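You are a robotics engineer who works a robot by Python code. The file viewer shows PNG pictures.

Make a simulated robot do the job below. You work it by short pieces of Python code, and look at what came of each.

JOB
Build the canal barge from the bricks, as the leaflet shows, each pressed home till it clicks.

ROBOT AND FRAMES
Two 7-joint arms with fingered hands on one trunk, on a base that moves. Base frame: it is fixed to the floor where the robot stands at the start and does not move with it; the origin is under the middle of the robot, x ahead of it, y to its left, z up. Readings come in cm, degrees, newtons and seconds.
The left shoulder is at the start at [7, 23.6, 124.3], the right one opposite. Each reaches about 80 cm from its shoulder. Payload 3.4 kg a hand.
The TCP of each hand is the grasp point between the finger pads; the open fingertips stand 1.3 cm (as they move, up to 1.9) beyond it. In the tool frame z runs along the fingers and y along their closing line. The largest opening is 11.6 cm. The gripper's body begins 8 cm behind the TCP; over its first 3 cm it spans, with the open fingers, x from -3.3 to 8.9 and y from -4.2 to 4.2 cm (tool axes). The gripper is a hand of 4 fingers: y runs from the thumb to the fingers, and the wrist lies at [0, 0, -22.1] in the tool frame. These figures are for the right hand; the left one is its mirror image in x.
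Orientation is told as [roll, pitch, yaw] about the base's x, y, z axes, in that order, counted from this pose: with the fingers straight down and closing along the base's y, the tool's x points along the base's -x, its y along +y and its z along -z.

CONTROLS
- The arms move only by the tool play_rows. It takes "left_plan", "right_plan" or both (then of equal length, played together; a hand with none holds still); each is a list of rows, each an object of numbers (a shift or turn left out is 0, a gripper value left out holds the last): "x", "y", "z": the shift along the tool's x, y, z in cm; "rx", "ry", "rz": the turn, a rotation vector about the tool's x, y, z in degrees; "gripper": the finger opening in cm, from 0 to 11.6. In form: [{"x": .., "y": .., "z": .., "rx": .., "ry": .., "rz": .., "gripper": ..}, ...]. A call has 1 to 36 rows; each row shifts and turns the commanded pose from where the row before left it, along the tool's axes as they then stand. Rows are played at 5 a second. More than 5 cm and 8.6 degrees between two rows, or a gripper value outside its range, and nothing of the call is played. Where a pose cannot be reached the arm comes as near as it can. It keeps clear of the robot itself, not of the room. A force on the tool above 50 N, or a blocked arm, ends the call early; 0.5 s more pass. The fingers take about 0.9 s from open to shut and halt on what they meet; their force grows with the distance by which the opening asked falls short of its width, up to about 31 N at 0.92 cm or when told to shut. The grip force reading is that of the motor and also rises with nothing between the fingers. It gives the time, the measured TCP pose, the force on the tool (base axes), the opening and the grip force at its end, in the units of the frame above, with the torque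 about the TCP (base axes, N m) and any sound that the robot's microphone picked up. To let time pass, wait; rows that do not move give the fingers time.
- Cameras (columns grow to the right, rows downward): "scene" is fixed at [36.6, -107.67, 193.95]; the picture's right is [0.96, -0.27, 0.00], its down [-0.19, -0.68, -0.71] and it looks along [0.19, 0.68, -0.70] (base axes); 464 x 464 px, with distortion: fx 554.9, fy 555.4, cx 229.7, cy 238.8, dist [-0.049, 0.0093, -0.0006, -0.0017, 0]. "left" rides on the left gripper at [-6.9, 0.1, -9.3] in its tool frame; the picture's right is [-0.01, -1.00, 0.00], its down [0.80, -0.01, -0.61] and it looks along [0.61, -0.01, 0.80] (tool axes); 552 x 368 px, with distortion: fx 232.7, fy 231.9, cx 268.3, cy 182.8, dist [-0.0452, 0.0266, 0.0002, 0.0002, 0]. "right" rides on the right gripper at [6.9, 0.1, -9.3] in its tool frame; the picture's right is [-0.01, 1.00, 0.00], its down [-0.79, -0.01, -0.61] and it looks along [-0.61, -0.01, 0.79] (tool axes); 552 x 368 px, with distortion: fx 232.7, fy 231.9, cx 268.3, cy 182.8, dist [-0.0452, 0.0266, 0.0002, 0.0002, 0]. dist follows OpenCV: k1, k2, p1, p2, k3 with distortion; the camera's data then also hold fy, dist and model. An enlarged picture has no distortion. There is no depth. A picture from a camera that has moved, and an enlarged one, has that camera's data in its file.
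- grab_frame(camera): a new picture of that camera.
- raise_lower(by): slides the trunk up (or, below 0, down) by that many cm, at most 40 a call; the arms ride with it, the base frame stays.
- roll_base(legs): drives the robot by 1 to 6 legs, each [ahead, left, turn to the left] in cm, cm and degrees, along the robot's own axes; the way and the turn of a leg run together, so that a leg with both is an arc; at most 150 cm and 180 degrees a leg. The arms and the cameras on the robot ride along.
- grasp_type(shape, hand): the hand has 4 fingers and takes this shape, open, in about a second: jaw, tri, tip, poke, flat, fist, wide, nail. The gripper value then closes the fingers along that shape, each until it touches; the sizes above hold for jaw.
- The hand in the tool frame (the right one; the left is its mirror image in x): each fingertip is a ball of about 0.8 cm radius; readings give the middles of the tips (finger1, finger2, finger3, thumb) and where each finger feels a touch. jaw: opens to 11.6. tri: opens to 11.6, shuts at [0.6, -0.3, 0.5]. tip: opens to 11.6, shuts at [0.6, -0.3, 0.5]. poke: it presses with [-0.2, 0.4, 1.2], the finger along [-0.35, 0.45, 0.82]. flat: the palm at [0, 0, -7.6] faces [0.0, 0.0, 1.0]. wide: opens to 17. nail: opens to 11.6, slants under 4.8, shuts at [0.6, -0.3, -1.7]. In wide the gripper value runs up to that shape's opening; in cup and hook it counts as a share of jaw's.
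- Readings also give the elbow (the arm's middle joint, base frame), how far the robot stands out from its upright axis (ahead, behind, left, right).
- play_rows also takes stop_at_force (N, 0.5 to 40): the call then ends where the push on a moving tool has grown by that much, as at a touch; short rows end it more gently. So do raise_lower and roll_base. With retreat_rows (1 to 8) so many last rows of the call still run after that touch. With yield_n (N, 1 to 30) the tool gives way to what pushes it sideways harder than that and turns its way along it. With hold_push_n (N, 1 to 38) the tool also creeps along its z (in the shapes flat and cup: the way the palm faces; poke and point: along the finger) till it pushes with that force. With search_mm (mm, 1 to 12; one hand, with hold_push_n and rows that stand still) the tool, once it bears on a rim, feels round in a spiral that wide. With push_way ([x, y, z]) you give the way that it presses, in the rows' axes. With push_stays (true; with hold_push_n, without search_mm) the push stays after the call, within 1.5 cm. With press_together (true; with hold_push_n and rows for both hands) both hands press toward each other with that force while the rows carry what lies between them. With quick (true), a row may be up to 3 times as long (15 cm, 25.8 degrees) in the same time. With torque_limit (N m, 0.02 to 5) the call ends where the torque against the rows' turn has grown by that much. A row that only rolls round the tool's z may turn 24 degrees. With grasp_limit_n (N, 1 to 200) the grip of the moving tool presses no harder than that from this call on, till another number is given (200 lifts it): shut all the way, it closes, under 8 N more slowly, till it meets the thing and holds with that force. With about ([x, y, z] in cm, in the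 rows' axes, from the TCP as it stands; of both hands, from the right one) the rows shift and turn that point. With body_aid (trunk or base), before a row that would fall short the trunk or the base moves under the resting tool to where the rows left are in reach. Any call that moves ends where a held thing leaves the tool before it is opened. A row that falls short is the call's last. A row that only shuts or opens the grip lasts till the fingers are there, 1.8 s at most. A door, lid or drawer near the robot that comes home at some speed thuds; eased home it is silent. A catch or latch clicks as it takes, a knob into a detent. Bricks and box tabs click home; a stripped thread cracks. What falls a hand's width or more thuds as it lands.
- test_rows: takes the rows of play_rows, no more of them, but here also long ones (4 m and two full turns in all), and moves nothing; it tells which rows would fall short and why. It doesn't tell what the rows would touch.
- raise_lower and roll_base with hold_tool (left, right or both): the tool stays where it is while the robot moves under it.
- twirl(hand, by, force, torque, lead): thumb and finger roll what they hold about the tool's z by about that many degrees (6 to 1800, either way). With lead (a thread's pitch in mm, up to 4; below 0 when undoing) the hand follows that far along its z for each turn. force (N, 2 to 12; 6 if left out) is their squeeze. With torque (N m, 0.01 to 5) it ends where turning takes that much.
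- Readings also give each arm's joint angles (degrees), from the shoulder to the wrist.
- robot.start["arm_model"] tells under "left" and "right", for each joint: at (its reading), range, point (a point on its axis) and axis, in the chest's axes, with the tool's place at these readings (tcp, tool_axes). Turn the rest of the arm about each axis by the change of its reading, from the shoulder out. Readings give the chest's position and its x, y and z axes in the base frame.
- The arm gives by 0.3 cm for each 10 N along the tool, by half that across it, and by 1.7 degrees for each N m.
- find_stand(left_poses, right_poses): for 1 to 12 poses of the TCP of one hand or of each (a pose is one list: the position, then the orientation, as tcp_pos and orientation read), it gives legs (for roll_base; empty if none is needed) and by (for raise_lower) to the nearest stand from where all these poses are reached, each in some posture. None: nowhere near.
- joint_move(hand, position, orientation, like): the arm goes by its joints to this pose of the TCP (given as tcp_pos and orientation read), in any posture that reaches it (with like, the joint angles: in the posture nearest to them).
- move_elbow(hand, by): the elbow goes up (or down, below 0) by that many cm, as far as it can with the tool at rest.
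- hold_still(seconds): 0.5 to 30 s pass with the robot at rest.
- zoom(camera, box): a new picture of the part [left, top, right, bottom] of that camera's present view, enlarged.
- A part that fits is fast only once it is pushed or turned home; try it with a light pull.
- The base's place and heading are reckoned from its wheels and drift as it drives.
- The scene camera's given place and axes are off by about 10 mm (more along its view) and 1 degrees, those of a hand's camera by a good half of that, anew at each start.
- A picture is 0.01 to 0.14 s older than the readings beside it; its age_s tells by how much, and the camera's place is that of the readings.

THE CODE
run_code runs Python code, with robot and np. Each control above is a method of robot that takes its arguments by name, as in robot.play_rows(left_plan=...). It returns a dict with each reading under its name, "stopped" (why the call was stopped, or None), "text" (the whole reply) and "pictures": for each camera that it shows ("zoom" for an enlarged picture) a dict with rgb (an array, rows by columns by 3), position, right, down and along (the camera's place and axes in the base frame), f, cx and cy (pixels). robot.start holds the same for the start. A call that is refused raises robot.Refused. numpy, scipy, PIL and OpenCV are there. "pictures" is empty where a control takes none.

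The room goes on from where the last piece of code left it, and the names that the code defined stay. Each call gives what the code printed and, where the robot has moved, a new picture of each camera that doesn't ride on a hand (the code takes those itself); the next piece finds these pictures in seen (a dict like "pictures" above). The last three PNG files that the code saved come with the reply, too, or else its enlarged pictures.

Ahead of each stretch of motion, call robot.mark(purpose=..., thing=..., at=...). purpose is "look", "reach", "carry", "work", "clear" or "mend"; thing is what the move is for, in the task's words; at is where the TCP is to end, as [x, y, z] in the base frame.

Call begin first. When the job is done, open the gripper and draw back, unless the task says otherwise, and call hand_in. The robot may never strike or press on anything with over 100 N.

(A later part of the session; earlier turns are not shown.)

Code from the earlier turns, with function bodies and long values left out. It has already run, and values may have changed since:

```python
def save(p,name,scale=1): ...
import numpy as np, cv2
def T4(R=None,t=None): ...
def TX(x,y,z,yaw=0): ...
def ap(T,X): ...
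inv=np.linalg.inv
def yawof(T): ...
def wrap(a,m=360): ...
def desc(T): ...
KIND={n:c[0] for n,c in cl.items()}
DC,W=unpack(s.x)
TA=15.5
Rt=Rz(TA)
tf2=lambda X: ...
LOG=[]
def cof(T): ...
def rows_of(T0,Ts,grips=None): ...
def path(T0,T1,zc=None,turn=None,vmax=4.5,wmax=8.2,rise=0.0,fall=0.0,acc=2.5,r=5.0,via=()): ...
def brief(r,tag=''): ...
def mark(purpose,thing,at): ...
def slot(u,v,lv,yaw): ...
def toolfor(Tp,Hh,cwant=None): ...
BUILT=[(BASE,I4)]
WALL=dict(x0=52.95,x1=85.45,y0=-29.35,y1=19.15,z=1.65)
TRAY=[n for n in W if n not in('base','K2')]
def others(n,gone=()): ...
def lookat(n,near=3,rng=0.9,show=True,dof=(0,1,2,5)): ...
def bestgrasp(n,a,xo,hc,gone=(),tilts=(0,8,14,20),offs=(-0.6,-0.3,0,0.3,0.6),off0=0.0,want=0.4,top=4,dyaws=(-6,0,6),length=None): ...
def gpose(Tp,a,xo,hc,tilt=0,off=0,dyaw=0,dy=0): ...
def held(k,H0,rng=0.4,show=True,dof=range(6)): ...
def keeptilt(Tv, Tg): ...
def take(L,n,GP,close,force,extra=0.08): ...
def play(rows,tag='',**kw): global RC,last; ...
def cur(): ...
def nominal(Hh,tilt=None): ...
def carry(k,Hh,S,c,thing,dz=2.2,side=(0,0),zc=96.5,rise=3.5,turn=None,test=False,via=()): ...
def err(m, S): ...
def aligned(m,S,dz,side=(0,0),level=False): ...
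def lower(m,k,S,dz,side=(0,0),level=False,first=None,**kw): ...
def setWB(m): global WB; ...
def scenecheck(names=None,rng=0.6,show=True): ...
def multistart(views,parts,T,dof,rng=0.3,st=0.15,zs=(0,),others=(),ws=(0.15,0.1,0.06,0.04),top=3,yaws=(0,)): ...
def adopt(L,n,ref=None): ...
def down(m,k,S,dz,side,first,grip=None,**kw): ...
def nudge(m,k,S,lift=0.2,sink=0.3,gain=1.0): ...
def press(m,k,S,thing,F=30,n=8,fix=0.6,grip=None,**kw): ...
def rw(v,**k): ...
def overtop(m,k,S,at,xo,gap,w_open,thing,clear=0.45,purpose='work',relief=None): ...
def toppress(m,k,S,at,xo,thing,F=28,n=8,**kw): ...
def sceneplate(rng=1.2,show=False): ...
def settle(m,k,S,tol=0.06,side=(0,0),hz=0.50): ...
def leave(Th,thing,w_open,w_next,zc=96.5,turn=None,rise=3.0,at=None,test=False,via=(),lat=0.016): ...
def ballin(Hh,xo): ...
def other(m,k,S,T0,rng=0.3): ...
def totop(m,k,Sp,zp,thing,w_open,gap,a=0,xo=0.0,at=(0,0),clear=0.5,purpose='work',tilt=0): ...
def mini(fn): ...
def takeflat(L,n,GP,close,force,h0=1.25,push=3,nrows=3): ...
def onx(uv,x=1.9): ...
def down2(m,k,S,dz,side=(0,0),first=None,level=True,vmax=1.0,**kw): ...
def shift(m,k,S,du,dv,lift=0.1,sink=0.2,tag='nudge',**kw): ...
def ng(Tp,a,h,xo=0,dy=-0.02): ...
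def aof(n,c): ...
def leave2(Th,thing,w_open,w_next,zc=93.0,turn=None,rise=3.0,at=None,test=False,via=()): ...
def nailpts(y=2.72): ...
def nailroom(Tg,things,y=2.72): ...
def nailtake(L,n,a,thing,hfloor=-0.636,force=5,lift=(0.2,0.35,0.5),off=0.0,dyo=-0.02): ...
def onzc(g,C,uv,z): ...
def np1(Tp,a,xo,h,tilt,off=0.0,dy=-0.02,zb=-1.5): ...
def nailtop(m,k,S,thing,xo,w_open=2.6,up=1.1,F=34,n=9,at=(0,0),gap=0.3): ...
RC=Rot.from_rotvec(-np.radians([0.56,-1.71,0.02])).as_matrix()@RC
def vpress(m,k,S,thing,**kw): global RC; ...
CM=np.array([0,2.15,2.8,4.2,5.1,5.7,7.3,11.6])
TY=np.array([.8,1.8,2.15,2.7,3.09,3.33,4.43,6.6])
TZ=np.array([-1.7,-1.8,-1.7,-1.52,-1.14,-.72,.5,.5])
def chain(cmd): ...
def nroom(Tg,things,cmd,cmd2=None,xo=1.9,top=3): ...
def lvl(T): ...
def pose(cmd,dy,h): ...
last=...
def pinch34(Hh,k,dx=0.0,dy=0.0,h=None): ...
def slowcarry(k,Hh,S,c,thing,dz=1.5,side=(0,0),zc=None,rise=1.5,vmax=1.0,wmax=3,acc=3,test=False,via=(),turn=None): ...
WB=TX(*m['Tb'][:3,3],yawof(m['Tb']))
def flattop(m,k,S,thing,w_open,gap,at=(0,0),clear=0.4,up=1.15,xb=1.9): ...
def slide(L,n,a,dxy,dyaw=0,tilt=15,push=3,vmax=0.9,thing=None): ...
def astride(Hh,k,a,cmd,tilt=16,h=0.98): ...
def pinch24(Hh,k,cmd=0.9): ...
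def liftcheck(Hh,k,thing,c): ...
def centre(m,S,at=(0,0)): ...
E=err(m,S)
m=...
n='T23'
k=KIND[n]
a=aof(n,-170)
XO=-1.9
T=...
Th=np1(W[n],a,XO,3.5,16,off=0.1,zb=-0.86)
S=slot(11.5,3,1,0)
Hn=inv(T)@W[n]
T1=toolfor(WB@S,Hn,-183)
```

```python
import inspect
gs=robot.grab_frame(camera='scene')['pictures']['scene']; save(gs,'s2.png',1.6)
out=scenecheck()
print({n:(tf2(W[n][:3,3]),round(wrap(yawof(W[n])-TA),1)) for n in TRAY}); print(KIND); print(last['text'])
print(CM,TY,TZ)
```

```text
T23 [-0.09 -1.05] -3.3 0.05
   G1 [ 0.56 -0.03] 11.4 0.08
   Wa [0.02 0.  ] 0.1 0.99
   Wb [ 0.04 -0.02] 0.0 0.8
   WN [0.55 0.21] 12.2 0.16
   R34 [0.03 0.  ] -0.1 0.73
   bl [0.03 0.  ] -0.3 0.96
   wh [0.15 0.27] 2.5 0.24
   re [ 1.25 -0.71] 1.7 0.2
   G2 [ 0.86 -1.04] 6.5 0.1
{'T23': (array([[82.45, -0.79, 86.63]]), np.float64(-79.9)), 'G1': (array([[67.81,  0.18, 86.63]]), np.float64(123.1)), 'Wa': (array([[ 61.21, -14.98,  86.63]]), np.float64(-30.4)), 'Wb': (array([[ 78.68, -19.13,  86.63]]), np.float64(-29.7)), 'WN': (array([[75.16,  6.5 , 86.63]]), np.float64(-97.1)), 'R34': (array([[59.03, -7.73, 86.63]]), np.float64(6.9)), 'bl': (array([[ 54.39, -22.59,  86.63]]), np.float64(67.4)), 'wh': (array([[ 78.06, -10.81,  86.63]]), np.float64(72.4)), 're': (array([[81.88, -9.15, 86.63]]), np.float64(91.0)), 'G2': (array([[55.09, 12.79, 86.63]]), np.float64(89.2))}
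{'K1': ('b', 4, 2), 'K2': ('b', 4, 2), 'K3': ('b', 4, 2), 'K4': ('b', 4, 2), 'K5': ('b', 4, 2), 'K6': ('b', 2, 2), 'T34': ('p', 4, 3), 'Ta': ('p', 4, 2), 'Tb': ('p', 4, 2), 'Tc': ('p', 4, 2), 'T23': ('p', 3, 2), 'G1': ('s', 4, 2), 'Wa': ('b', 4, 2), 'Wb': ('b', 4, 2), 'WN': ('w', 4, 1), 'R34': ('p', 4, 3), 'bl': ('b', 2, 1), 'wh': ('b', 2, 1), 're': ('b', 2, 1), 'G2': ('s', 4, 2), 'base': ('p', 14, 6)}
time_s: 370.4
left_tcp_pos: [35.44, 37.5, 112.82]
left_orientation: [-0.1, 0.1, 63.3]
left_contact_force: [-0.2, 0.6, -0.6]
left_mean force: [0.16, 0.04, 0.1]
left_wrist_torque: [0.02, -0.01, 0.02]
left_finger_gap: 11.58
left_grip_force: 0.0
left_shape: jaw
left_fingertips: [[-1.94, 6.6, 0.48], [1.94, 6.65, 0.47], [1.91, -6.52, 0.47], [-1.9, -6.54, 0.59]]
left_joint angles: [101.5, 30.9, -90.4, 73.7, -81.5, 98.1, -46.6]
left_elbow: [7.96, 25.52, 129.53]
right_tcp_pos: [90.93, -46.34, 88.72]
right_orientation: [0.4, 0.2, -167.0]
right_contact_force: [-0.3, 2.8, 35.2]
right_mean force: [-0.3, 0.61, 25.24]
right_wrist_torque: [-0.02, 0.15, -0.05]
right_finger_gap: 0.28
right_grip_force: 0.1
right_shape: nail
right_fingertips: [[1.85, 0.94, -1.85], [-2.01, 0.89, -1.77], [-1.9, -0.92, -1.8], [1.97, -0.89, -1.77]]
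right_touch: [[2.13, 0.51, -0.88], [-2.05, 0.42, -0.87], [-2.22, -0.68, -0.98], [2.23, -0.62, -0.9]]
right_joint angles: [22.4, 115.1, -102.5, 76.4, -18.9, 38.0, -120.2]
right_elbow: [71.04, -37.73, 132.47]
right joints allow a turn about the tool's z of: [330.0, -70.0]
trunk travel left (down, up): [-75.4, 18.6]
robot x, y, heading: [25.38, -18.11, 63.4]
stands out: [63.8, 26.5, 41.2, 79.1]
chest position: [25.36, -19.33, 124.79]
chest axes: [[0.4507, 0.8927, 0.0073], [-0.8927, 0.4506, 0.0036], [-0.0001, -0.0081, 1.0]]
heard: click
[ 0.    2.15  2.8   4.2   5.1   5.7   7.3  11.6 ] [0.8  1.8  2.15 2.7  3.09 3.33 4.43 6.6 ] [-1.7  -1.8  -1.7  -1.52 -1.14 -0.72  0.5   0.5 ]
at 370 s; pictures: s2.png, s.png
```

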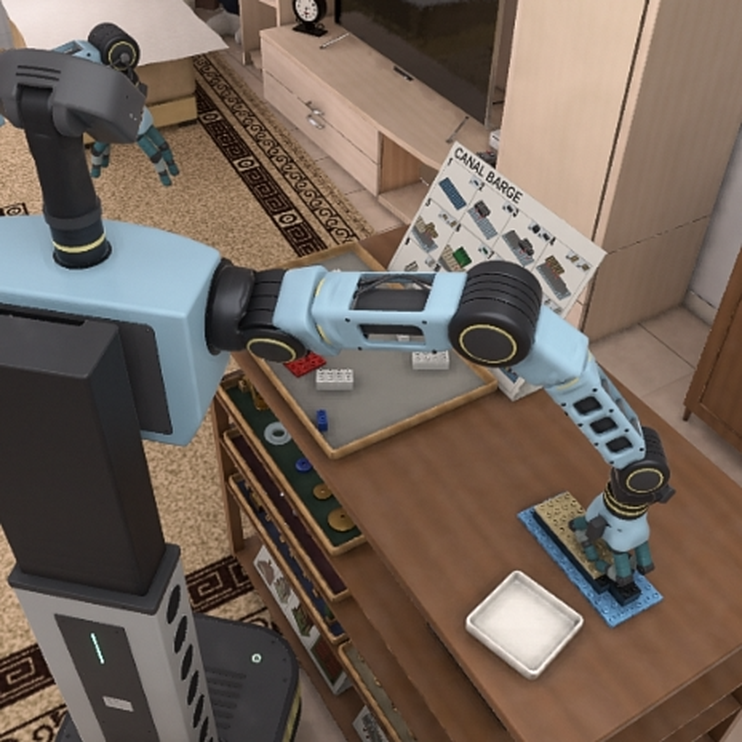

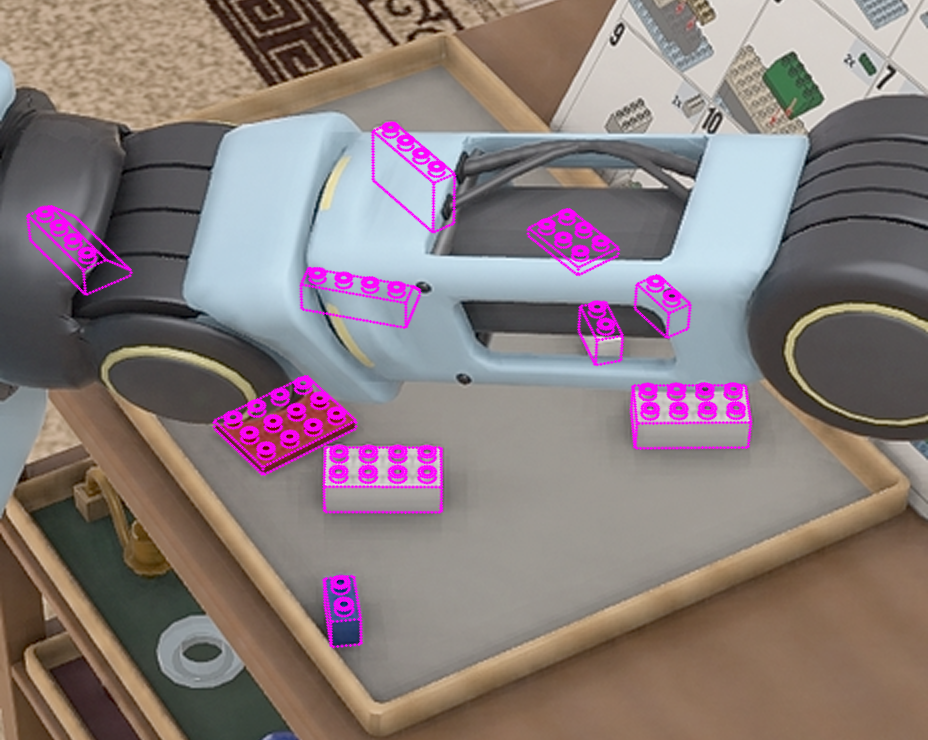

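```python
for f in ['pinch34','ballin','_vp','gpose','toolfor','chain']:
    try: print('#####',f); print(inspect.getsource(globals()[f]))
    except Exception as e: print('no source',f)
print(LOG[130][1]); 
for dz in (4,7,10):
    print(dz); rows=leave2(T4(None,[0,0,dz])@Th,'tan 2x3 plate',0.5,5.5,zc=None,turn=-167,test=True,via=[np.r_[cur()[:2,3],94.0]])
```

```text
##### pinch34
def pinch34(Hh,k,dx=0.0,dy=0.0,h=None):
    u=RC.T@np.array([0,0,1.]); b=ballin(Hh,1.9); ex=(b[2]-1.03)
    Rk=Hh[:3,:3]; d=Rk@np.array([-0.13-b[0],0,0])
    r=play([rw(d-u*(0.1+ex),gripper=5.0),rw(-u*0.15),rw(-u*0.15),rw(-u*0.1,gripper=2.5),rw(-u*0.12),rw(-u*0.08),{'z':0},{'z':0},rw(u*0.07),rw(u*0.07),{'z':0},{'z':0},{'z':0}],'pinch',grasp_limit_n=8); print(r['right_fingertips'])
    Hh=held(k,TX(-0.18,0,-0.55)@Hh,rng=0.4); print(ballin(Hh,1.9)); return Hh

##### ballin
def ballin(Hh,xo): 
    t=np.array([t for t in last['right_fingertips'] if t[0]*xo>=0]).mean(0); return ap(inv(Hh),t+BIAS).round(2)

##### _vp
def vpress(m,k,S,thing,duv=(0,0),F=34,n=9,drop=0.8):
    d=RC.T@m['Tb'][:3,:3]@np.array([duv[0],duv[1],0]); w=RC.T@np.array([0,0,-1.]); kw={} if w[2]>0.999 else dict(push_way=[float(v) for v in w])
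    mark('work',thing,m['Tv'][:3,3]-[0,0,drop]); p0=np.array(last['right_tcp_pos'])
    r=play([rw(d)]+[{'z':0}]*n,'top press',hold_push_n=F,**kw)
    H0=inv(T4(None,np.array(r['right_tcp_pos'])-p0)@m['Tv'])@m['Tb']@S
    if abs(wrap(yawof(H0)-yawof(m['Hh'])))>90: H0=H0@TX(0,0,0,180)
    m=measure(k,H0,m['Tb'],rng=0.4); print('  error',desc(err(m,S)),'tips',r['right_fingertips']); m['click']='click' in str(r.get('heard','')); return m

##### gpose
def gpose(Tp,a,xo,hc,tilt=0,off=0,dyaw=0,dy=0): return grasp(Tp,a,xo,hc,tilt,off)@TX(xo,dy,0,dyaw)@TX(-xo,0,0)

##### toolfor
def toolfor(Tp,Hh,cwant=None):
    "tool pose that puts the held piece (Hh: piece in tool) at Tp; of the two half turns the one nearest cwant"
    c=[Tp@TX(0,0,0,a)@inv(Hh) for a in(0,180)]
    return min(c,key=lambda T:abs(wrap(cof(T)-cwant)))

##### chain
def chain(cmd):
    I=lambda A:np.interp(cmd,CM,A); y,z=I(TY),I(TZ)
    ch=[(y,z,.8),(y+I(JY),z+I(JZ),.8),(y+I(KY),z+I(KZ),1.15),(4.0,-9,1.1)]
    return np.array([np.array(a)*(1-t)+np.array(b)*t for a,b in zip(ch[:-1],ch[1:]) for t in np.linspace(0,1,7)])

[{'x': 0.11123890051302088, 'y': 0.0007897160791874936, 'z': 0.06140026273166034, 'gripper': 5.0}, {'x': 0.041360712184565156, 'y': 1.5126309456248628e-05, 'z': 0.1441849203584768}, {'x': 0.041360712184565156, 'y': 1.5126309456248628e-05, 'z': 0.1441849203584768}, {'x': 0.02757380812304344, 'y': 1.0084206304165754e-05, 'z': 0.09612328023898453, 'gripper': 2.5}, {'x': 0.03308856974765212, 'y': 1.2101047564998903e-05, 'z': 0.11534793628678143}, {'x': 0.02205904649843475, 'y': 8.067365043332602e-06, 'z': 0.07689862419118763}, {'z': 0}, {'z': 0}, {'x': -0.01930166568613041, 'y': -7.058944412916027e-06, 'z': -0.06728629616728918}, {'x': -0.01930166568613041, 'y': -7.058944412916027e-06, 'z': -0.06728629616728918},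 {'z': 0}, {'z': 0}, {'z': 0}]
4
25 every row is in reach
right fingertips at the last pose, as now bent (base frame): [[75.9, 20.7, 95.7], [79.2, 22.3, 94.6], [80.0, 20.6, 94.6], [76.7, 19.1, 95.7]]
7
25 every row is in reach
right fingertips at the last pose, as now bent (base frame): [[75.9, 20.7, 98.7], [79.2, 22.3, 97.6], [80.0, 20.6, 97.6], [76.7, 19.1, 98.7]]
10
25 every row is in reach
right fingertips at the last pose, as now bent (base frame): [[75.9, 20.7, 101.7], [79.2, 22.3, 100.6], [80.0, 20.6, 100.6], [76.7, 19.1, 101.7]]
at 370 s; pictures: scene
```

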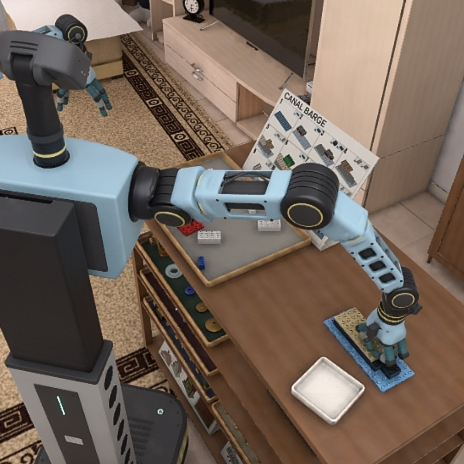

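```python
Tg=np1(W[n],a,XO,1.03,16,off=0.1,zb=-0.86)
r=leave2(T4(None,[0,0,9])@Th,'tan 2x3 plate',0.5,5.5,zc=None,turn=-167,via=[np.r_[cur()[:2,3],94.5]],at=Tg[:3,3])
print(last['chest position'], Th[:3,3])
```

```text
to tan 2x3 plate t 378.3 stopped None | tcp [77.25, 20.44, 98.7] [-0.1, 16.0, 25.9] F [0.5, -0.1, -0.2] Tq [0.0, -0.01, 0.02] gap 5.47 grip 0.1 q [83, 24, -83, 31, -86, 99, 134]
     {"right joints allow a turn about the tool's z of": [30.0, -300.0]}
  elbow [68.96, -3.39, 121.75] tips [[1.92, 3.43, -0.89], [-1.9, 3.36, -0.91], [-1.92, -3.43, -0.92], [1.95, -3.4, -0.91]]
[26.17, -19.35, 124.42] [77.72255109 20.31727002 89.82972143]
at 378 s; pictures: scene
```

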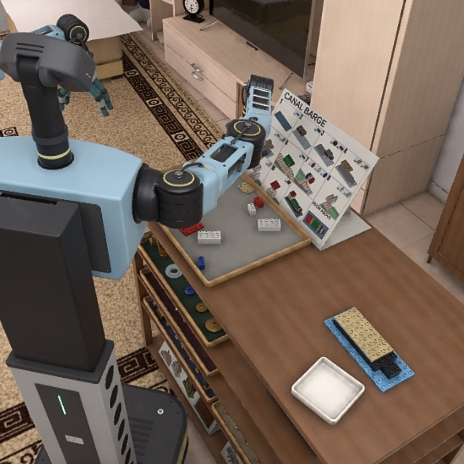

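```python
r=robot.raise_lower(by=-8); last=r; brief(r,'trunk'); print(r['chest position'], r['left_tcp_pos'])
L=lookat(n,rng=1.0); save(L['g'],'h.png',1.5)
```

```text
trunk t 379.9 stopped None | tcp [77.37, 20.37, 90.74] [0.0, 16.0, 25.9] F [-1.1, -0.3, 0.2] Tq [0.02, 0.01, -0.01] gap 5.47 grip 0.1 q [84, 24, -85, 30, -84, 98, 134]
[26.14, -19.31, 116.63] [35.67, 37.29, 104.95]
   T23 in tool pos [-3.888 -0.116  3.169] yaw -89.82 tilt [15.65  0.08] moved [ 0.46  0.25 -0.07] 0.14 {'n': 409, 'inl': 0.87, 'med': 0.34}
at 380 s; pictures: scene, o1.png, h.png
```

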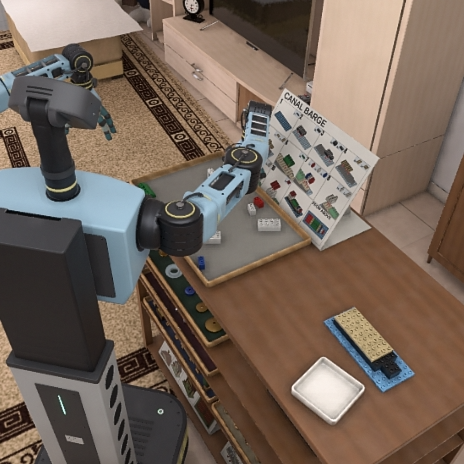

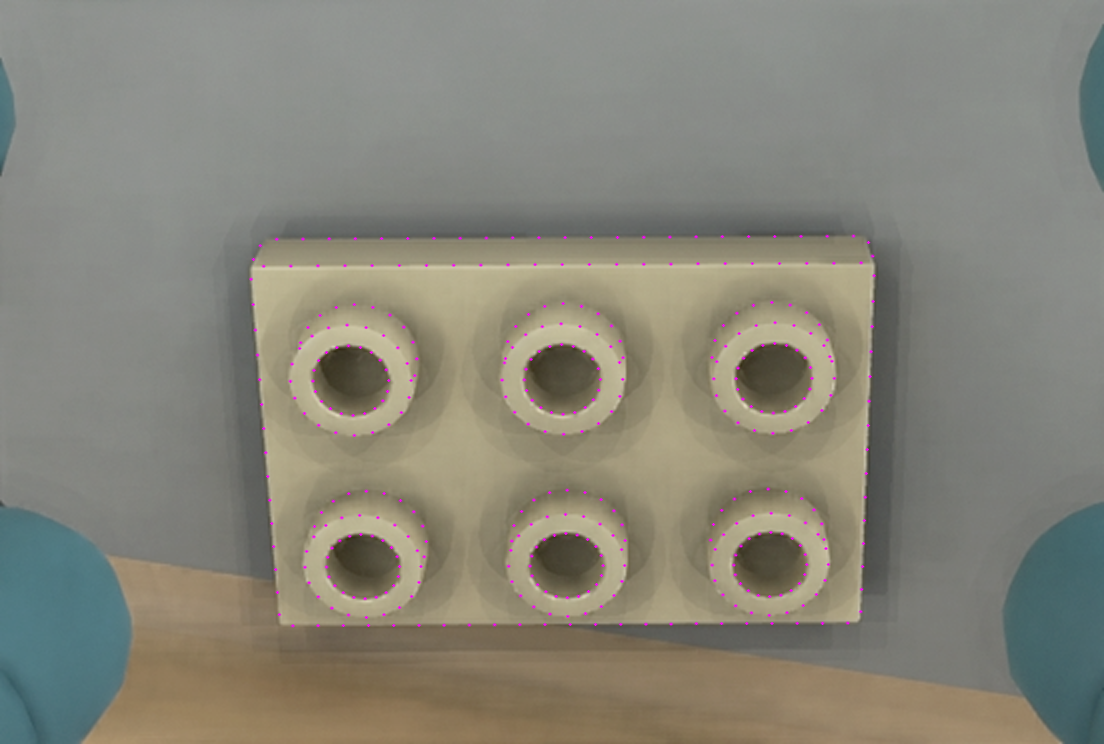

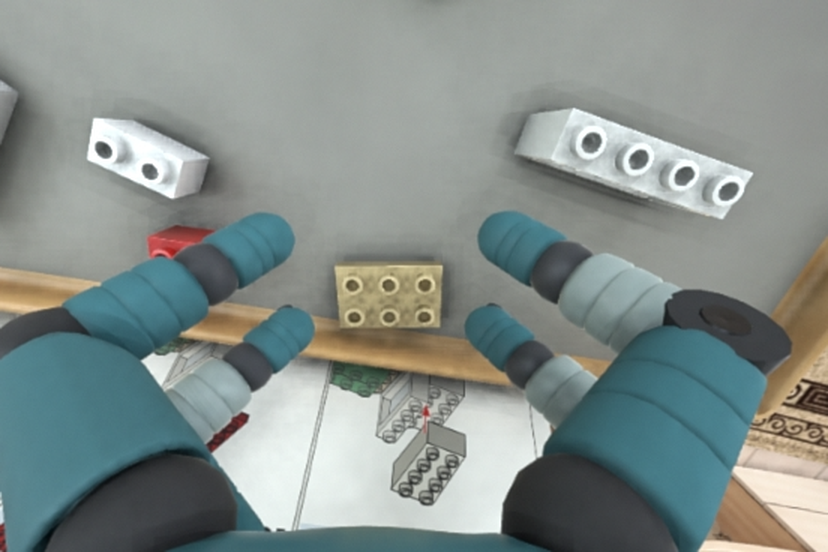

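```python
def backp(p,C,uv,z):
    d=C[:3,:3]@np.array([(uv[0]-p['cx'])/p['f'],(uv[1]-p['cy'])/p['f'],1]); return C[:3,3]+d*(z-C[2,3])/d[2]
p=L['p']; print(p['rgb'].shape); sc=p['rgb'].shape[1]/1104
for uv in[(105,556),(275,580),(600,630),(1020,697)]:
    X=backp(p,L['C'],np.array(uv)*sc,L['T'][2,3]); print(tf2(X),ap(inv(L['T']),X).round(2))
Tg=np1(L['T'],a,XO,1.03,16,off=0.1,zb=-0.86)
print(nroom(Tg,{q:(KIND[q],L['D']@W[q]) for q in TRAY if q!=n},5.5,xo=XO,top=4))
print(ap(inv(L['T'])@Tg,last['right_fingertips']).round(2))
print(robot.test_rows(right_plan=rows_of(L['Tv'],[T4(None,[0,0,1.5])@Tg,T4(None,[0,0,-0.8])@Tg]))['text'])
```

```text
(372, 552, 3)
[[84.9  -4.3  86.57]] [3.92 1.26 0.  ]
[[84.88 -2.87 86.57]] [2.51 1.5  0.  ]
[[84.89 -0.09 86.57]] [-0.23  2.    0.  ]
[[84.93  3.61 86.57]] [-3.86  2.69  0.  ]
[(0.56, 'rim', -1, -1, 8), (1.42, 're', -1, -1, 11), (1.67, 're', 1, -1, 11), (1.8, 'WN', 1, 1, 12)]
[[-3.41 -3.76  2.11]
 [-3.34 -0.09  1.08]
 [ 3.45 -0.06  1.08]
 [ 3.42 -3.79  2.14]]
every row is in reach
right fingertips at the last pose, as now bent (base frame): [[75.2, 23.0, 87.8], [78.5, 24.6, 86.7], [81.4, 18.4, 86.7], [78.1, 16.8, 87.8]]
at 380 s; pictures: scene
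```

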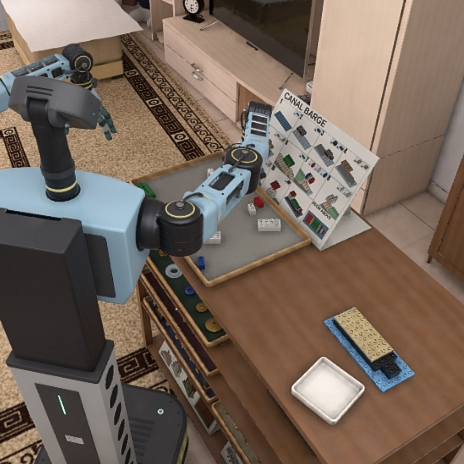

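```python
WALL['x1']=84.9
Tv=T4(RC,L['Tv'][:3,3]); Tg=np1(L['T'],a,XO,1.15,16,off=0.13,zb=-0.86)
print(nroom(Tg,{q:(KIND[q],L['D']@W[q]) for q in TRAY if q!=n},5.5,xo=XO,top=2))
Ts=path(Tv,Tg,via=[np.r_[Tg[:2,3],Tg[2,3]+2.0]],vmax=1.3,acc=1.5)
mark('reach','tan 2x3 plate',Tg[:3,3])
r=play(rows_of(Tv,Ts),'astride',grasp_limit_n=8)
Hh=held(k,inv(Tg)@L['T']); print('ball',ballin(Hh,XO))
```

```text
[(0.38, 'rim', -1, -1, 4), (1.48, 're', -1, -1, 11)]
astride t 382.0 stopped None | tcp [78.01, 20.5, 87.46] [-0.1, 16.0, 25.9] F [0.0, -0.2, -0.5] Tq [0.0, 0.0, 0.02] gap 5.47 grip 0.1 q [81, 17, -86, 16, -85, 96, 126]
     {"right joints allow a turn about the tool's z of": [50.0, -300.0]}
  held pos [-2.489  0.075  0.211] yaw -89.72 tilt [15.63  0.24] {'n': 410, 'inl': 0.84, 'med': 0.36} tips [[1.92, 3.43, -0.89], [-1.9, 3.36, -0.91], [-1.92, -3.43, -0.92], [1.95, -3.4, -0.91]]
ball [ 0.12 -0.24  1.2 ]
at 382 s; pictures: scene, o1.png, h.png
```

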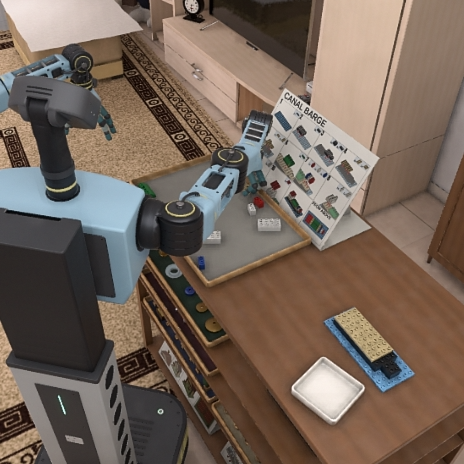

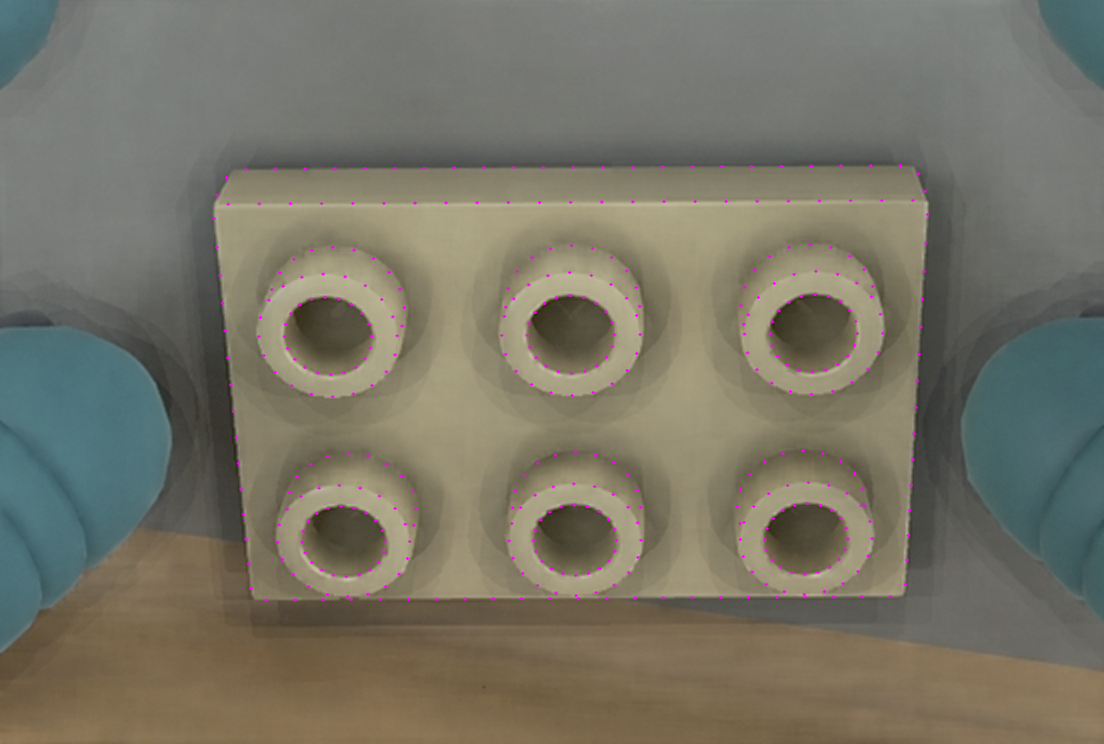

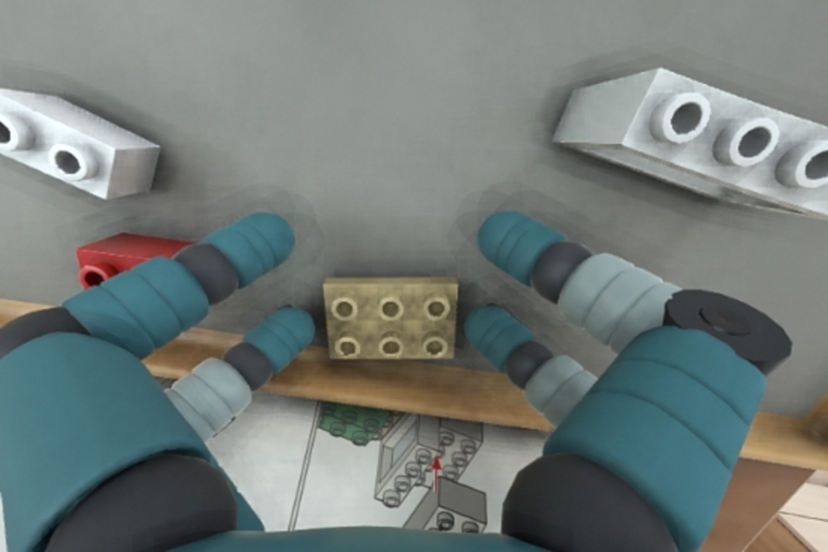

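```python
def pinchw(Hh,k,xo,off=0.13):
    u=RC.T@np.array([0,0,1.]); b=ballin(Hh,xo); ex=(b[2]-1.03)
    Rk=Hh[:3,:3]; xk=Rk.T@np.array([1.,0,0]); xk[2]=0; xk/=np.linalg.norm(xk); e=-np.sign(xo)*off*xk-np.r_[b[:2],0]
    e=xk*(e@xk)+0.5*(e-xk*(e@xk)); d=Rk@e
    r=play([rw(d-u*(0.1+ex),gripper=5.0),rw(-u*0.15),rw(-u*0.15),rw(-u*0.1,gripper=2.5),rw(-u*0.12),rw(-u*0.08),{'z':0},{'z':0},rw(u*0.07),rw(u*0.07),{'z':0},{'z':0},{'z':0}],'pinch',grasp_limit_n=8); print(r['right_fingertips'])
    Hh=held(k,TX(-0.18*np.sign(xo),0,-0.55)@Hh,rng=0.4); print('ball',ballin(Hh,xo)); return Hh
Hh=pinchw(Hh,k,XO)
```

```text
pinch t 384.6 stopped None | tcp [78.07, 20.74, 86.83] [0.3, 15.2, 25.9] F [-1.0, -1.7, 3.5] Tq [0.01, -0.11, -0.06] gap 4.41 grip 5.1 q [81, 16, -90, 14, -81, 94, 125]
     {'right_mean force': [-0.62, -1.2, 4.77], 'right_touch': [None, [-2.04, 2.28, -0.9], [-2.02, -2.46, -1.06], None], "right joints allow a turn about the tool's z of": [50.0, -290.0]}
[[1.85, 2.42, -1.51], [-1.89, 2.72, -1.37], [-1.89, -2.71, -1.34], [1.92, -2.5, -1.5]]
  held pos [-2.288  0.004 -0.433] yaw -89.70 tilt [15.04  0.39] {'n': 379, 'inl': 0.81, 'med': 0.41} tips [[1.85, 2.42, -1.51], [-1.89, 2.72, -1.37], [-1.89, -2.71, -1.34], [1.92, -2.5, -1.5]]
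ball [ 0.01 -0.13  0.95]
at 385 s; pictures: scene, o1.png, h.png
```

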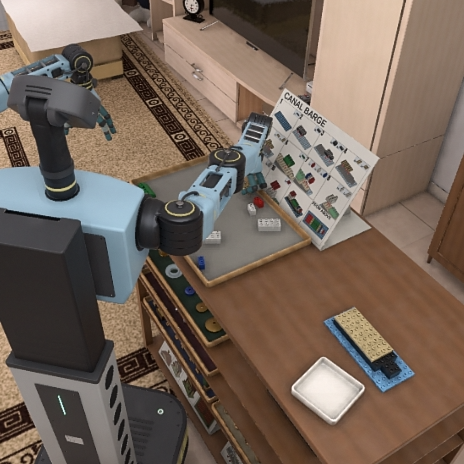

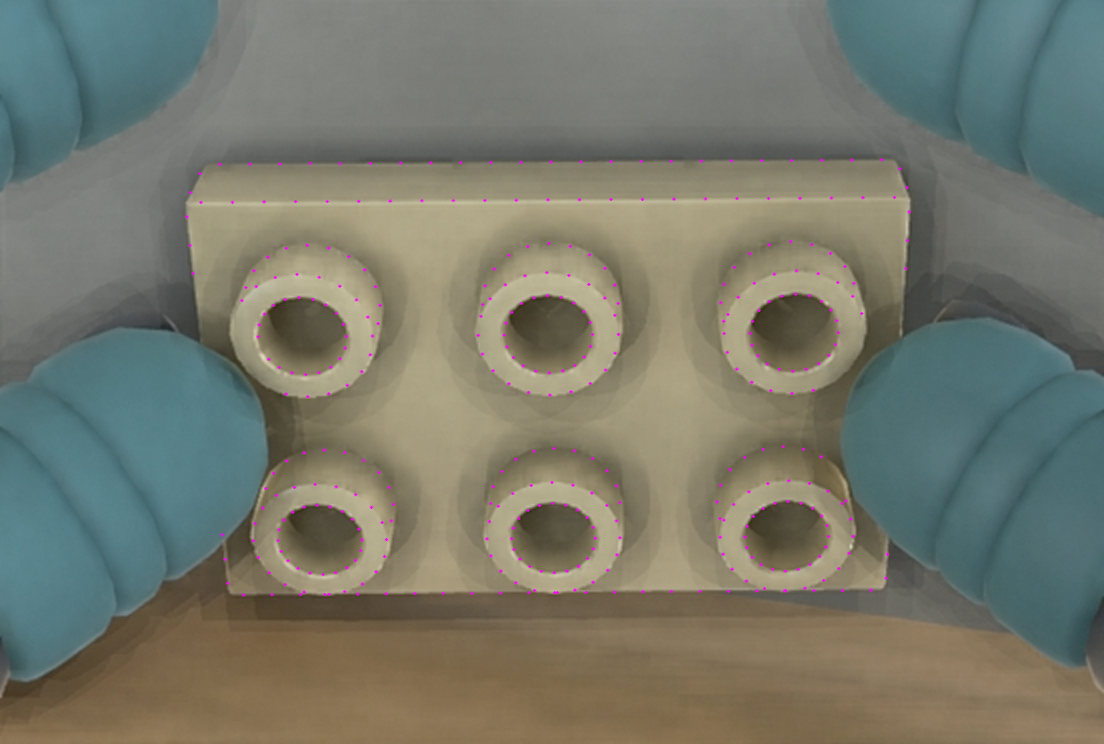

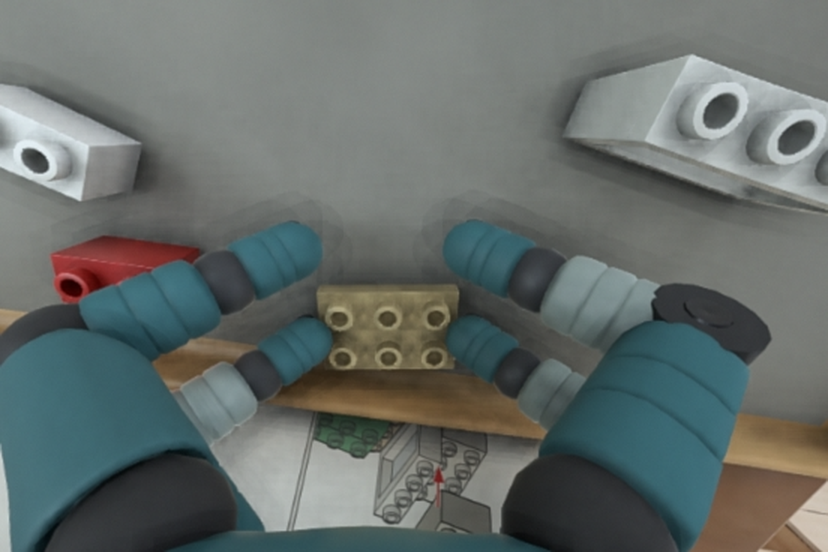

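```python
print(LOG[124][1]); print(LOG[124][3]['right_fingertips'],LOG[130][3]['right_fingertips'],LOG[131][3]['right_fingertips'])
u=RC.T@np.array([0,0,1.])
r=play([rw(u*0.05),rw(u*0.05),{'z':0},{'z':0},{'z':0}],'ease'); print(r['right_fingertips'])
Hh=held(k,Hh,rng=0.3); print('ball',ballin(Hh,XO))
```

```text
[{'x': -0.020371186152541024, 'y': -0.00011620411631933744, 'z': -0.07736278996611919}, {'x': -0.020371186152541024, 'y': -0.00011620411631933744, 'z': -0.07736278996611919}, {'z': 0}, {'z': 0}, {'z': 0}]
[[1.92, 2.52, -1.56], [-1.92, 1.96, -1.77], [-1.87, -2.07, -1.81], [1.86, -2.55, -1.59]] [[1.92, 2.46, -1.68], [-1.82, 1.74, -2.17], [-1.88, -1.68, -2.09], [2.0, -2.54, -1.73]] [[1.92, 2.46, -1.68], [-1.82, 1.74, -2.17], [-1.88, -1.68, -2.09], [2.0, -2.54, -1.73]]
ease t 388.9 stopped None | tcp [78.1, 20.7, 86.85] [0.5, 15.3, 26.1] F [-1.4, 0.9, 3.5] Tq [0.03, -0.05, 0.04] gap 4.41 grip 5.1 q [81, 17, -90, 15, -81, 94, 126]
     {'right_mean force': [-1.31, 0.09, 3.61], 'right_touch': [None, [-2.03, 2.29, -0.89], [-1.98, -2.28, -0.93], None], "right joints allow a turn about the tool's z of": [20.0, -10.0]}
[[1.85, 2.42, -1.51], [-1.89, 2.72, -1.37], [-1.89, -2.71, -1.34], [1.92, -2.5, -1.5]]
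  held pos [-2.284  0.038 -0.42 ] yaw -89.55 tilt [15.07  0.52] {'n': 381, 'inl': 0.81, 'med': 0.39} tips [[1.85, 2.42, -1.51], [-1.89, 2.72, -1.37], [-1.89, -2.71, -1.34], [1.92, -2.5, -1.5]]
ball [ 0.04 -0.12  0.96]
at 389 s; pictures: scene, o1.png, h.png
```

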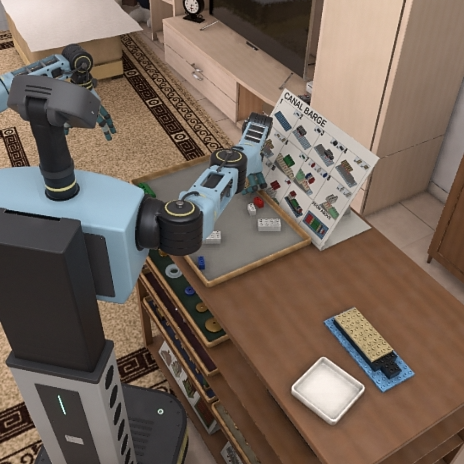

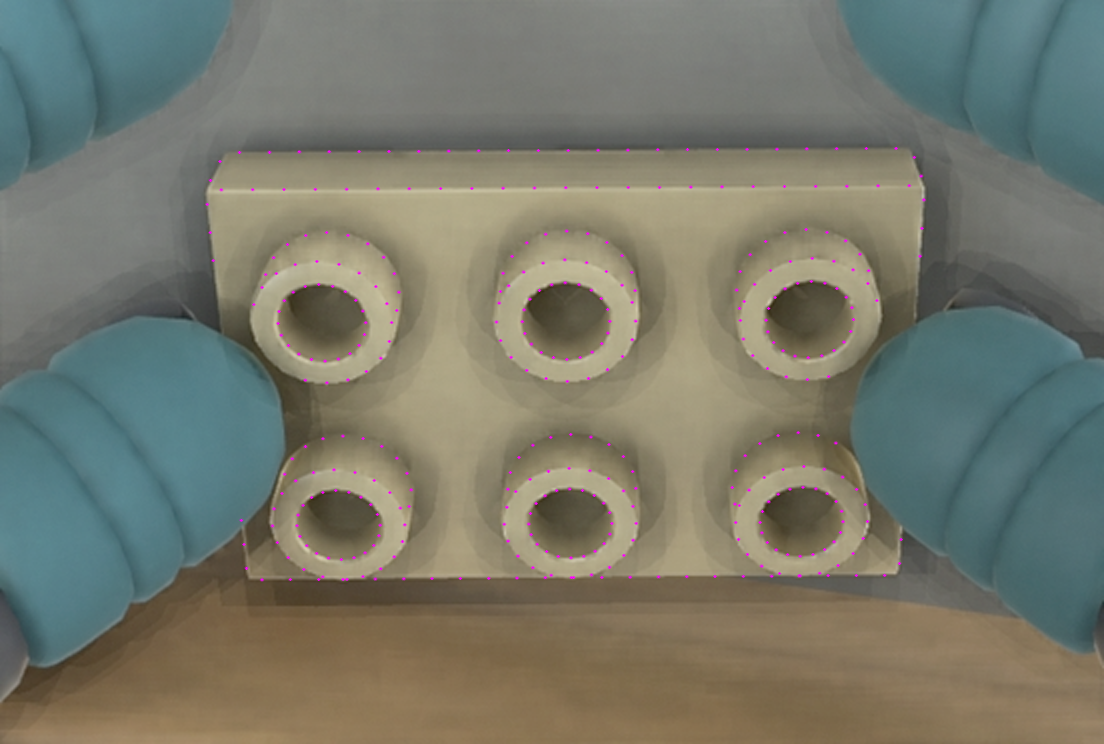

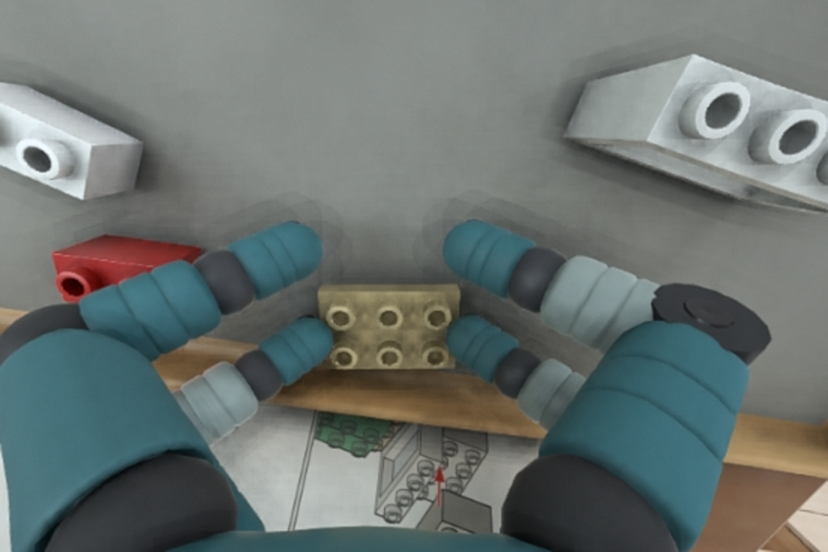

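```python
u=RC.T@np.array([0,0,1.]); bk=RC.T@(Rt@np.array([-1.,0,0]))
mark('carry','tan 2x3 plate',toolfor(WB@S,Hh,-183)[:3,3])
r=play([rw(u*0.07+bk*0.1),rw(u*0.07+bk*0.2),rw(u*0.03+bk*0.2),rw(bk*0.1),{'z':0},{'z':0}],'ease'); print(r['right_fingertips'])
Hh=held(k,Hh,rng=0.4); print('ball',ballin(Hh,XO))
```

```text
ease t 391.1 stopped None | tcp [77.55, 20.63, 86.73] [0.0, 15.6, 25.9] F [0.9, 0.0, 0.9] Tq [0.0, -0.01, -0.03] gap 3.04 grip 8.5 q [80, 20, -87, 23, -84, 94, 130]
     {'right_mean force': [0.34, 0.43, 0.22], 'right_touch': [None, [-1.95, 2.39, -0.72], [-1.98, -2.39, -0.76], None], "right joints allow a turn about the tool's z of": [50.0, -300.0]}
[[1.94, 1.75, -1.97], [-1.85, 2.53, -1.55], [-1.86, -2.5, -1.58], [1.87, -2.01, -1.96]]
  held pos [-2.495  0.029 -0.418] yaw -89.60 tilt [15.37  0.21] {'n': 351, 'inl': 0.81, 'med': 0.38} tips [[1.94, 1.75, -1.97], [-1.85, 2.53, -1.55], [-1.86, -2.5, -1.58], [1.87, -2.01, -1.96]]
ball [ 0.02 -0.3   1.23]
at 391 s; pictures: scene, o1.png, h.png
```

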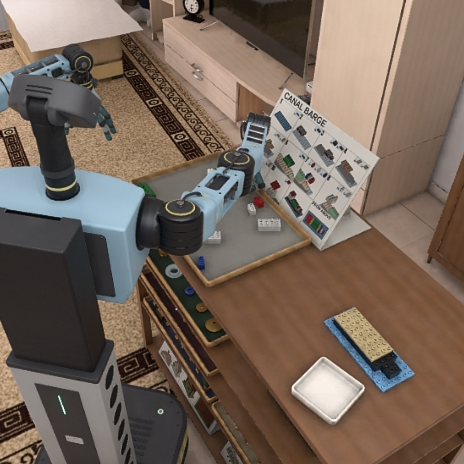

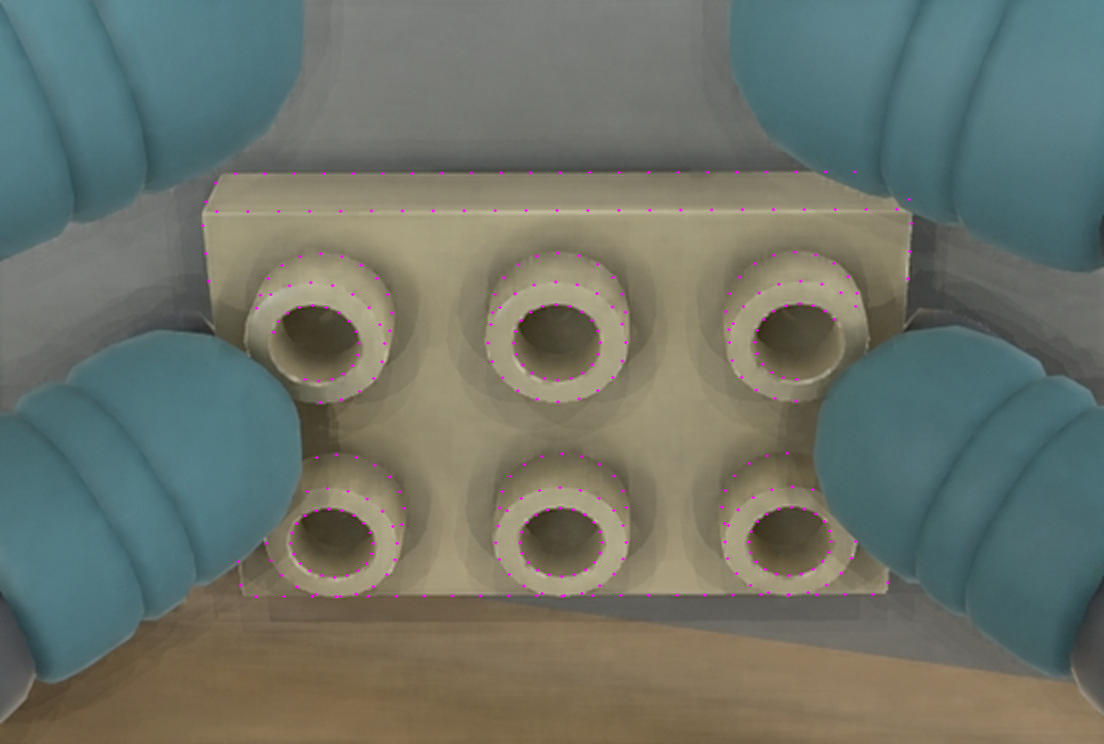

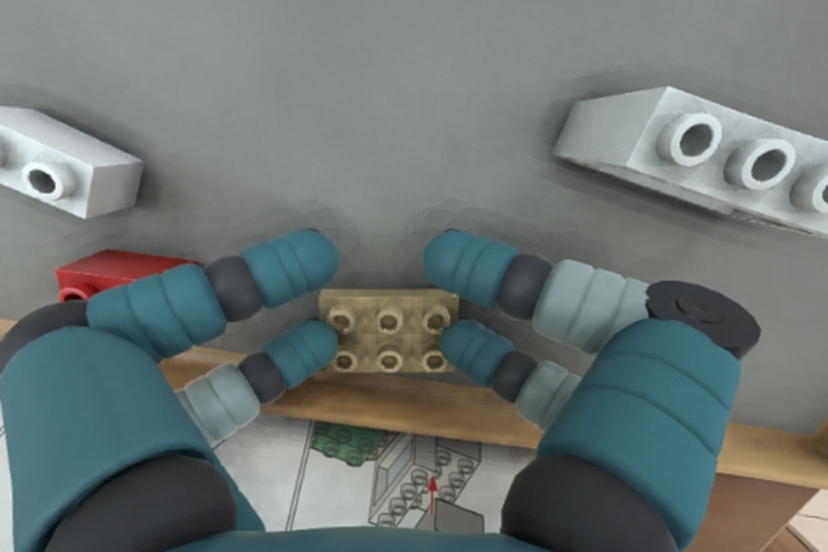

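```python
u=RC.T@np.array([0,0,1.]); bk=RC.T@(Rt@np.array([-1.,0,0]))
r=play([rw(u*0.1+bk*0.1),rw(u*0.1+bk*0.15),rw(u*0.2+bk*0.2),rw(u*0.3+bk*0.2),rw(u*0.15+bk*0.1)],'lift'); print(r['right_fingertips'])
Hh=held(k,Hh,rng=0.4); print('ball',ballin(Hh,XO))
```

```text
lift t 392.5 stopped None | tcp [76.94, 20.44, 87.59] [0.1, 16.2, 25.9] F [0.8, 1.1, -0.3] Tq [0.01, -0.02, 0.01] gap 3.04 grip 7.8 q [81, 23, -86, 30, -84, 95, 133]
     {'right_touch': [None, [-1.86, 2.4, -0.77], [-2.0, -2.38, -0.63], None], "right joints allow a turn about the tool's z of": [40.0, -300.0]}
[[1.94, 1.75, -1.97], [-1.85, 2.53, -1.55], [-1.86, -2.5, -1.58], [1.91, -1.89, -1.95]]
  held pos [-2.49   0.049 -0.432] yaw -89.67 tilt [15.04  0.17] {'n': 352, 'inl': 0.8, 'med': 0.44} tips [[1.94, 1.75, -1.97], [-1.85, 2.53, -1.55], [-1.86, -2.5, -1.58], [1.91, -1.89, -1.95]]
ball [ 0.04 -0.3   1.21]
at 393 s; pictures: scene, o1.png, h.png
```

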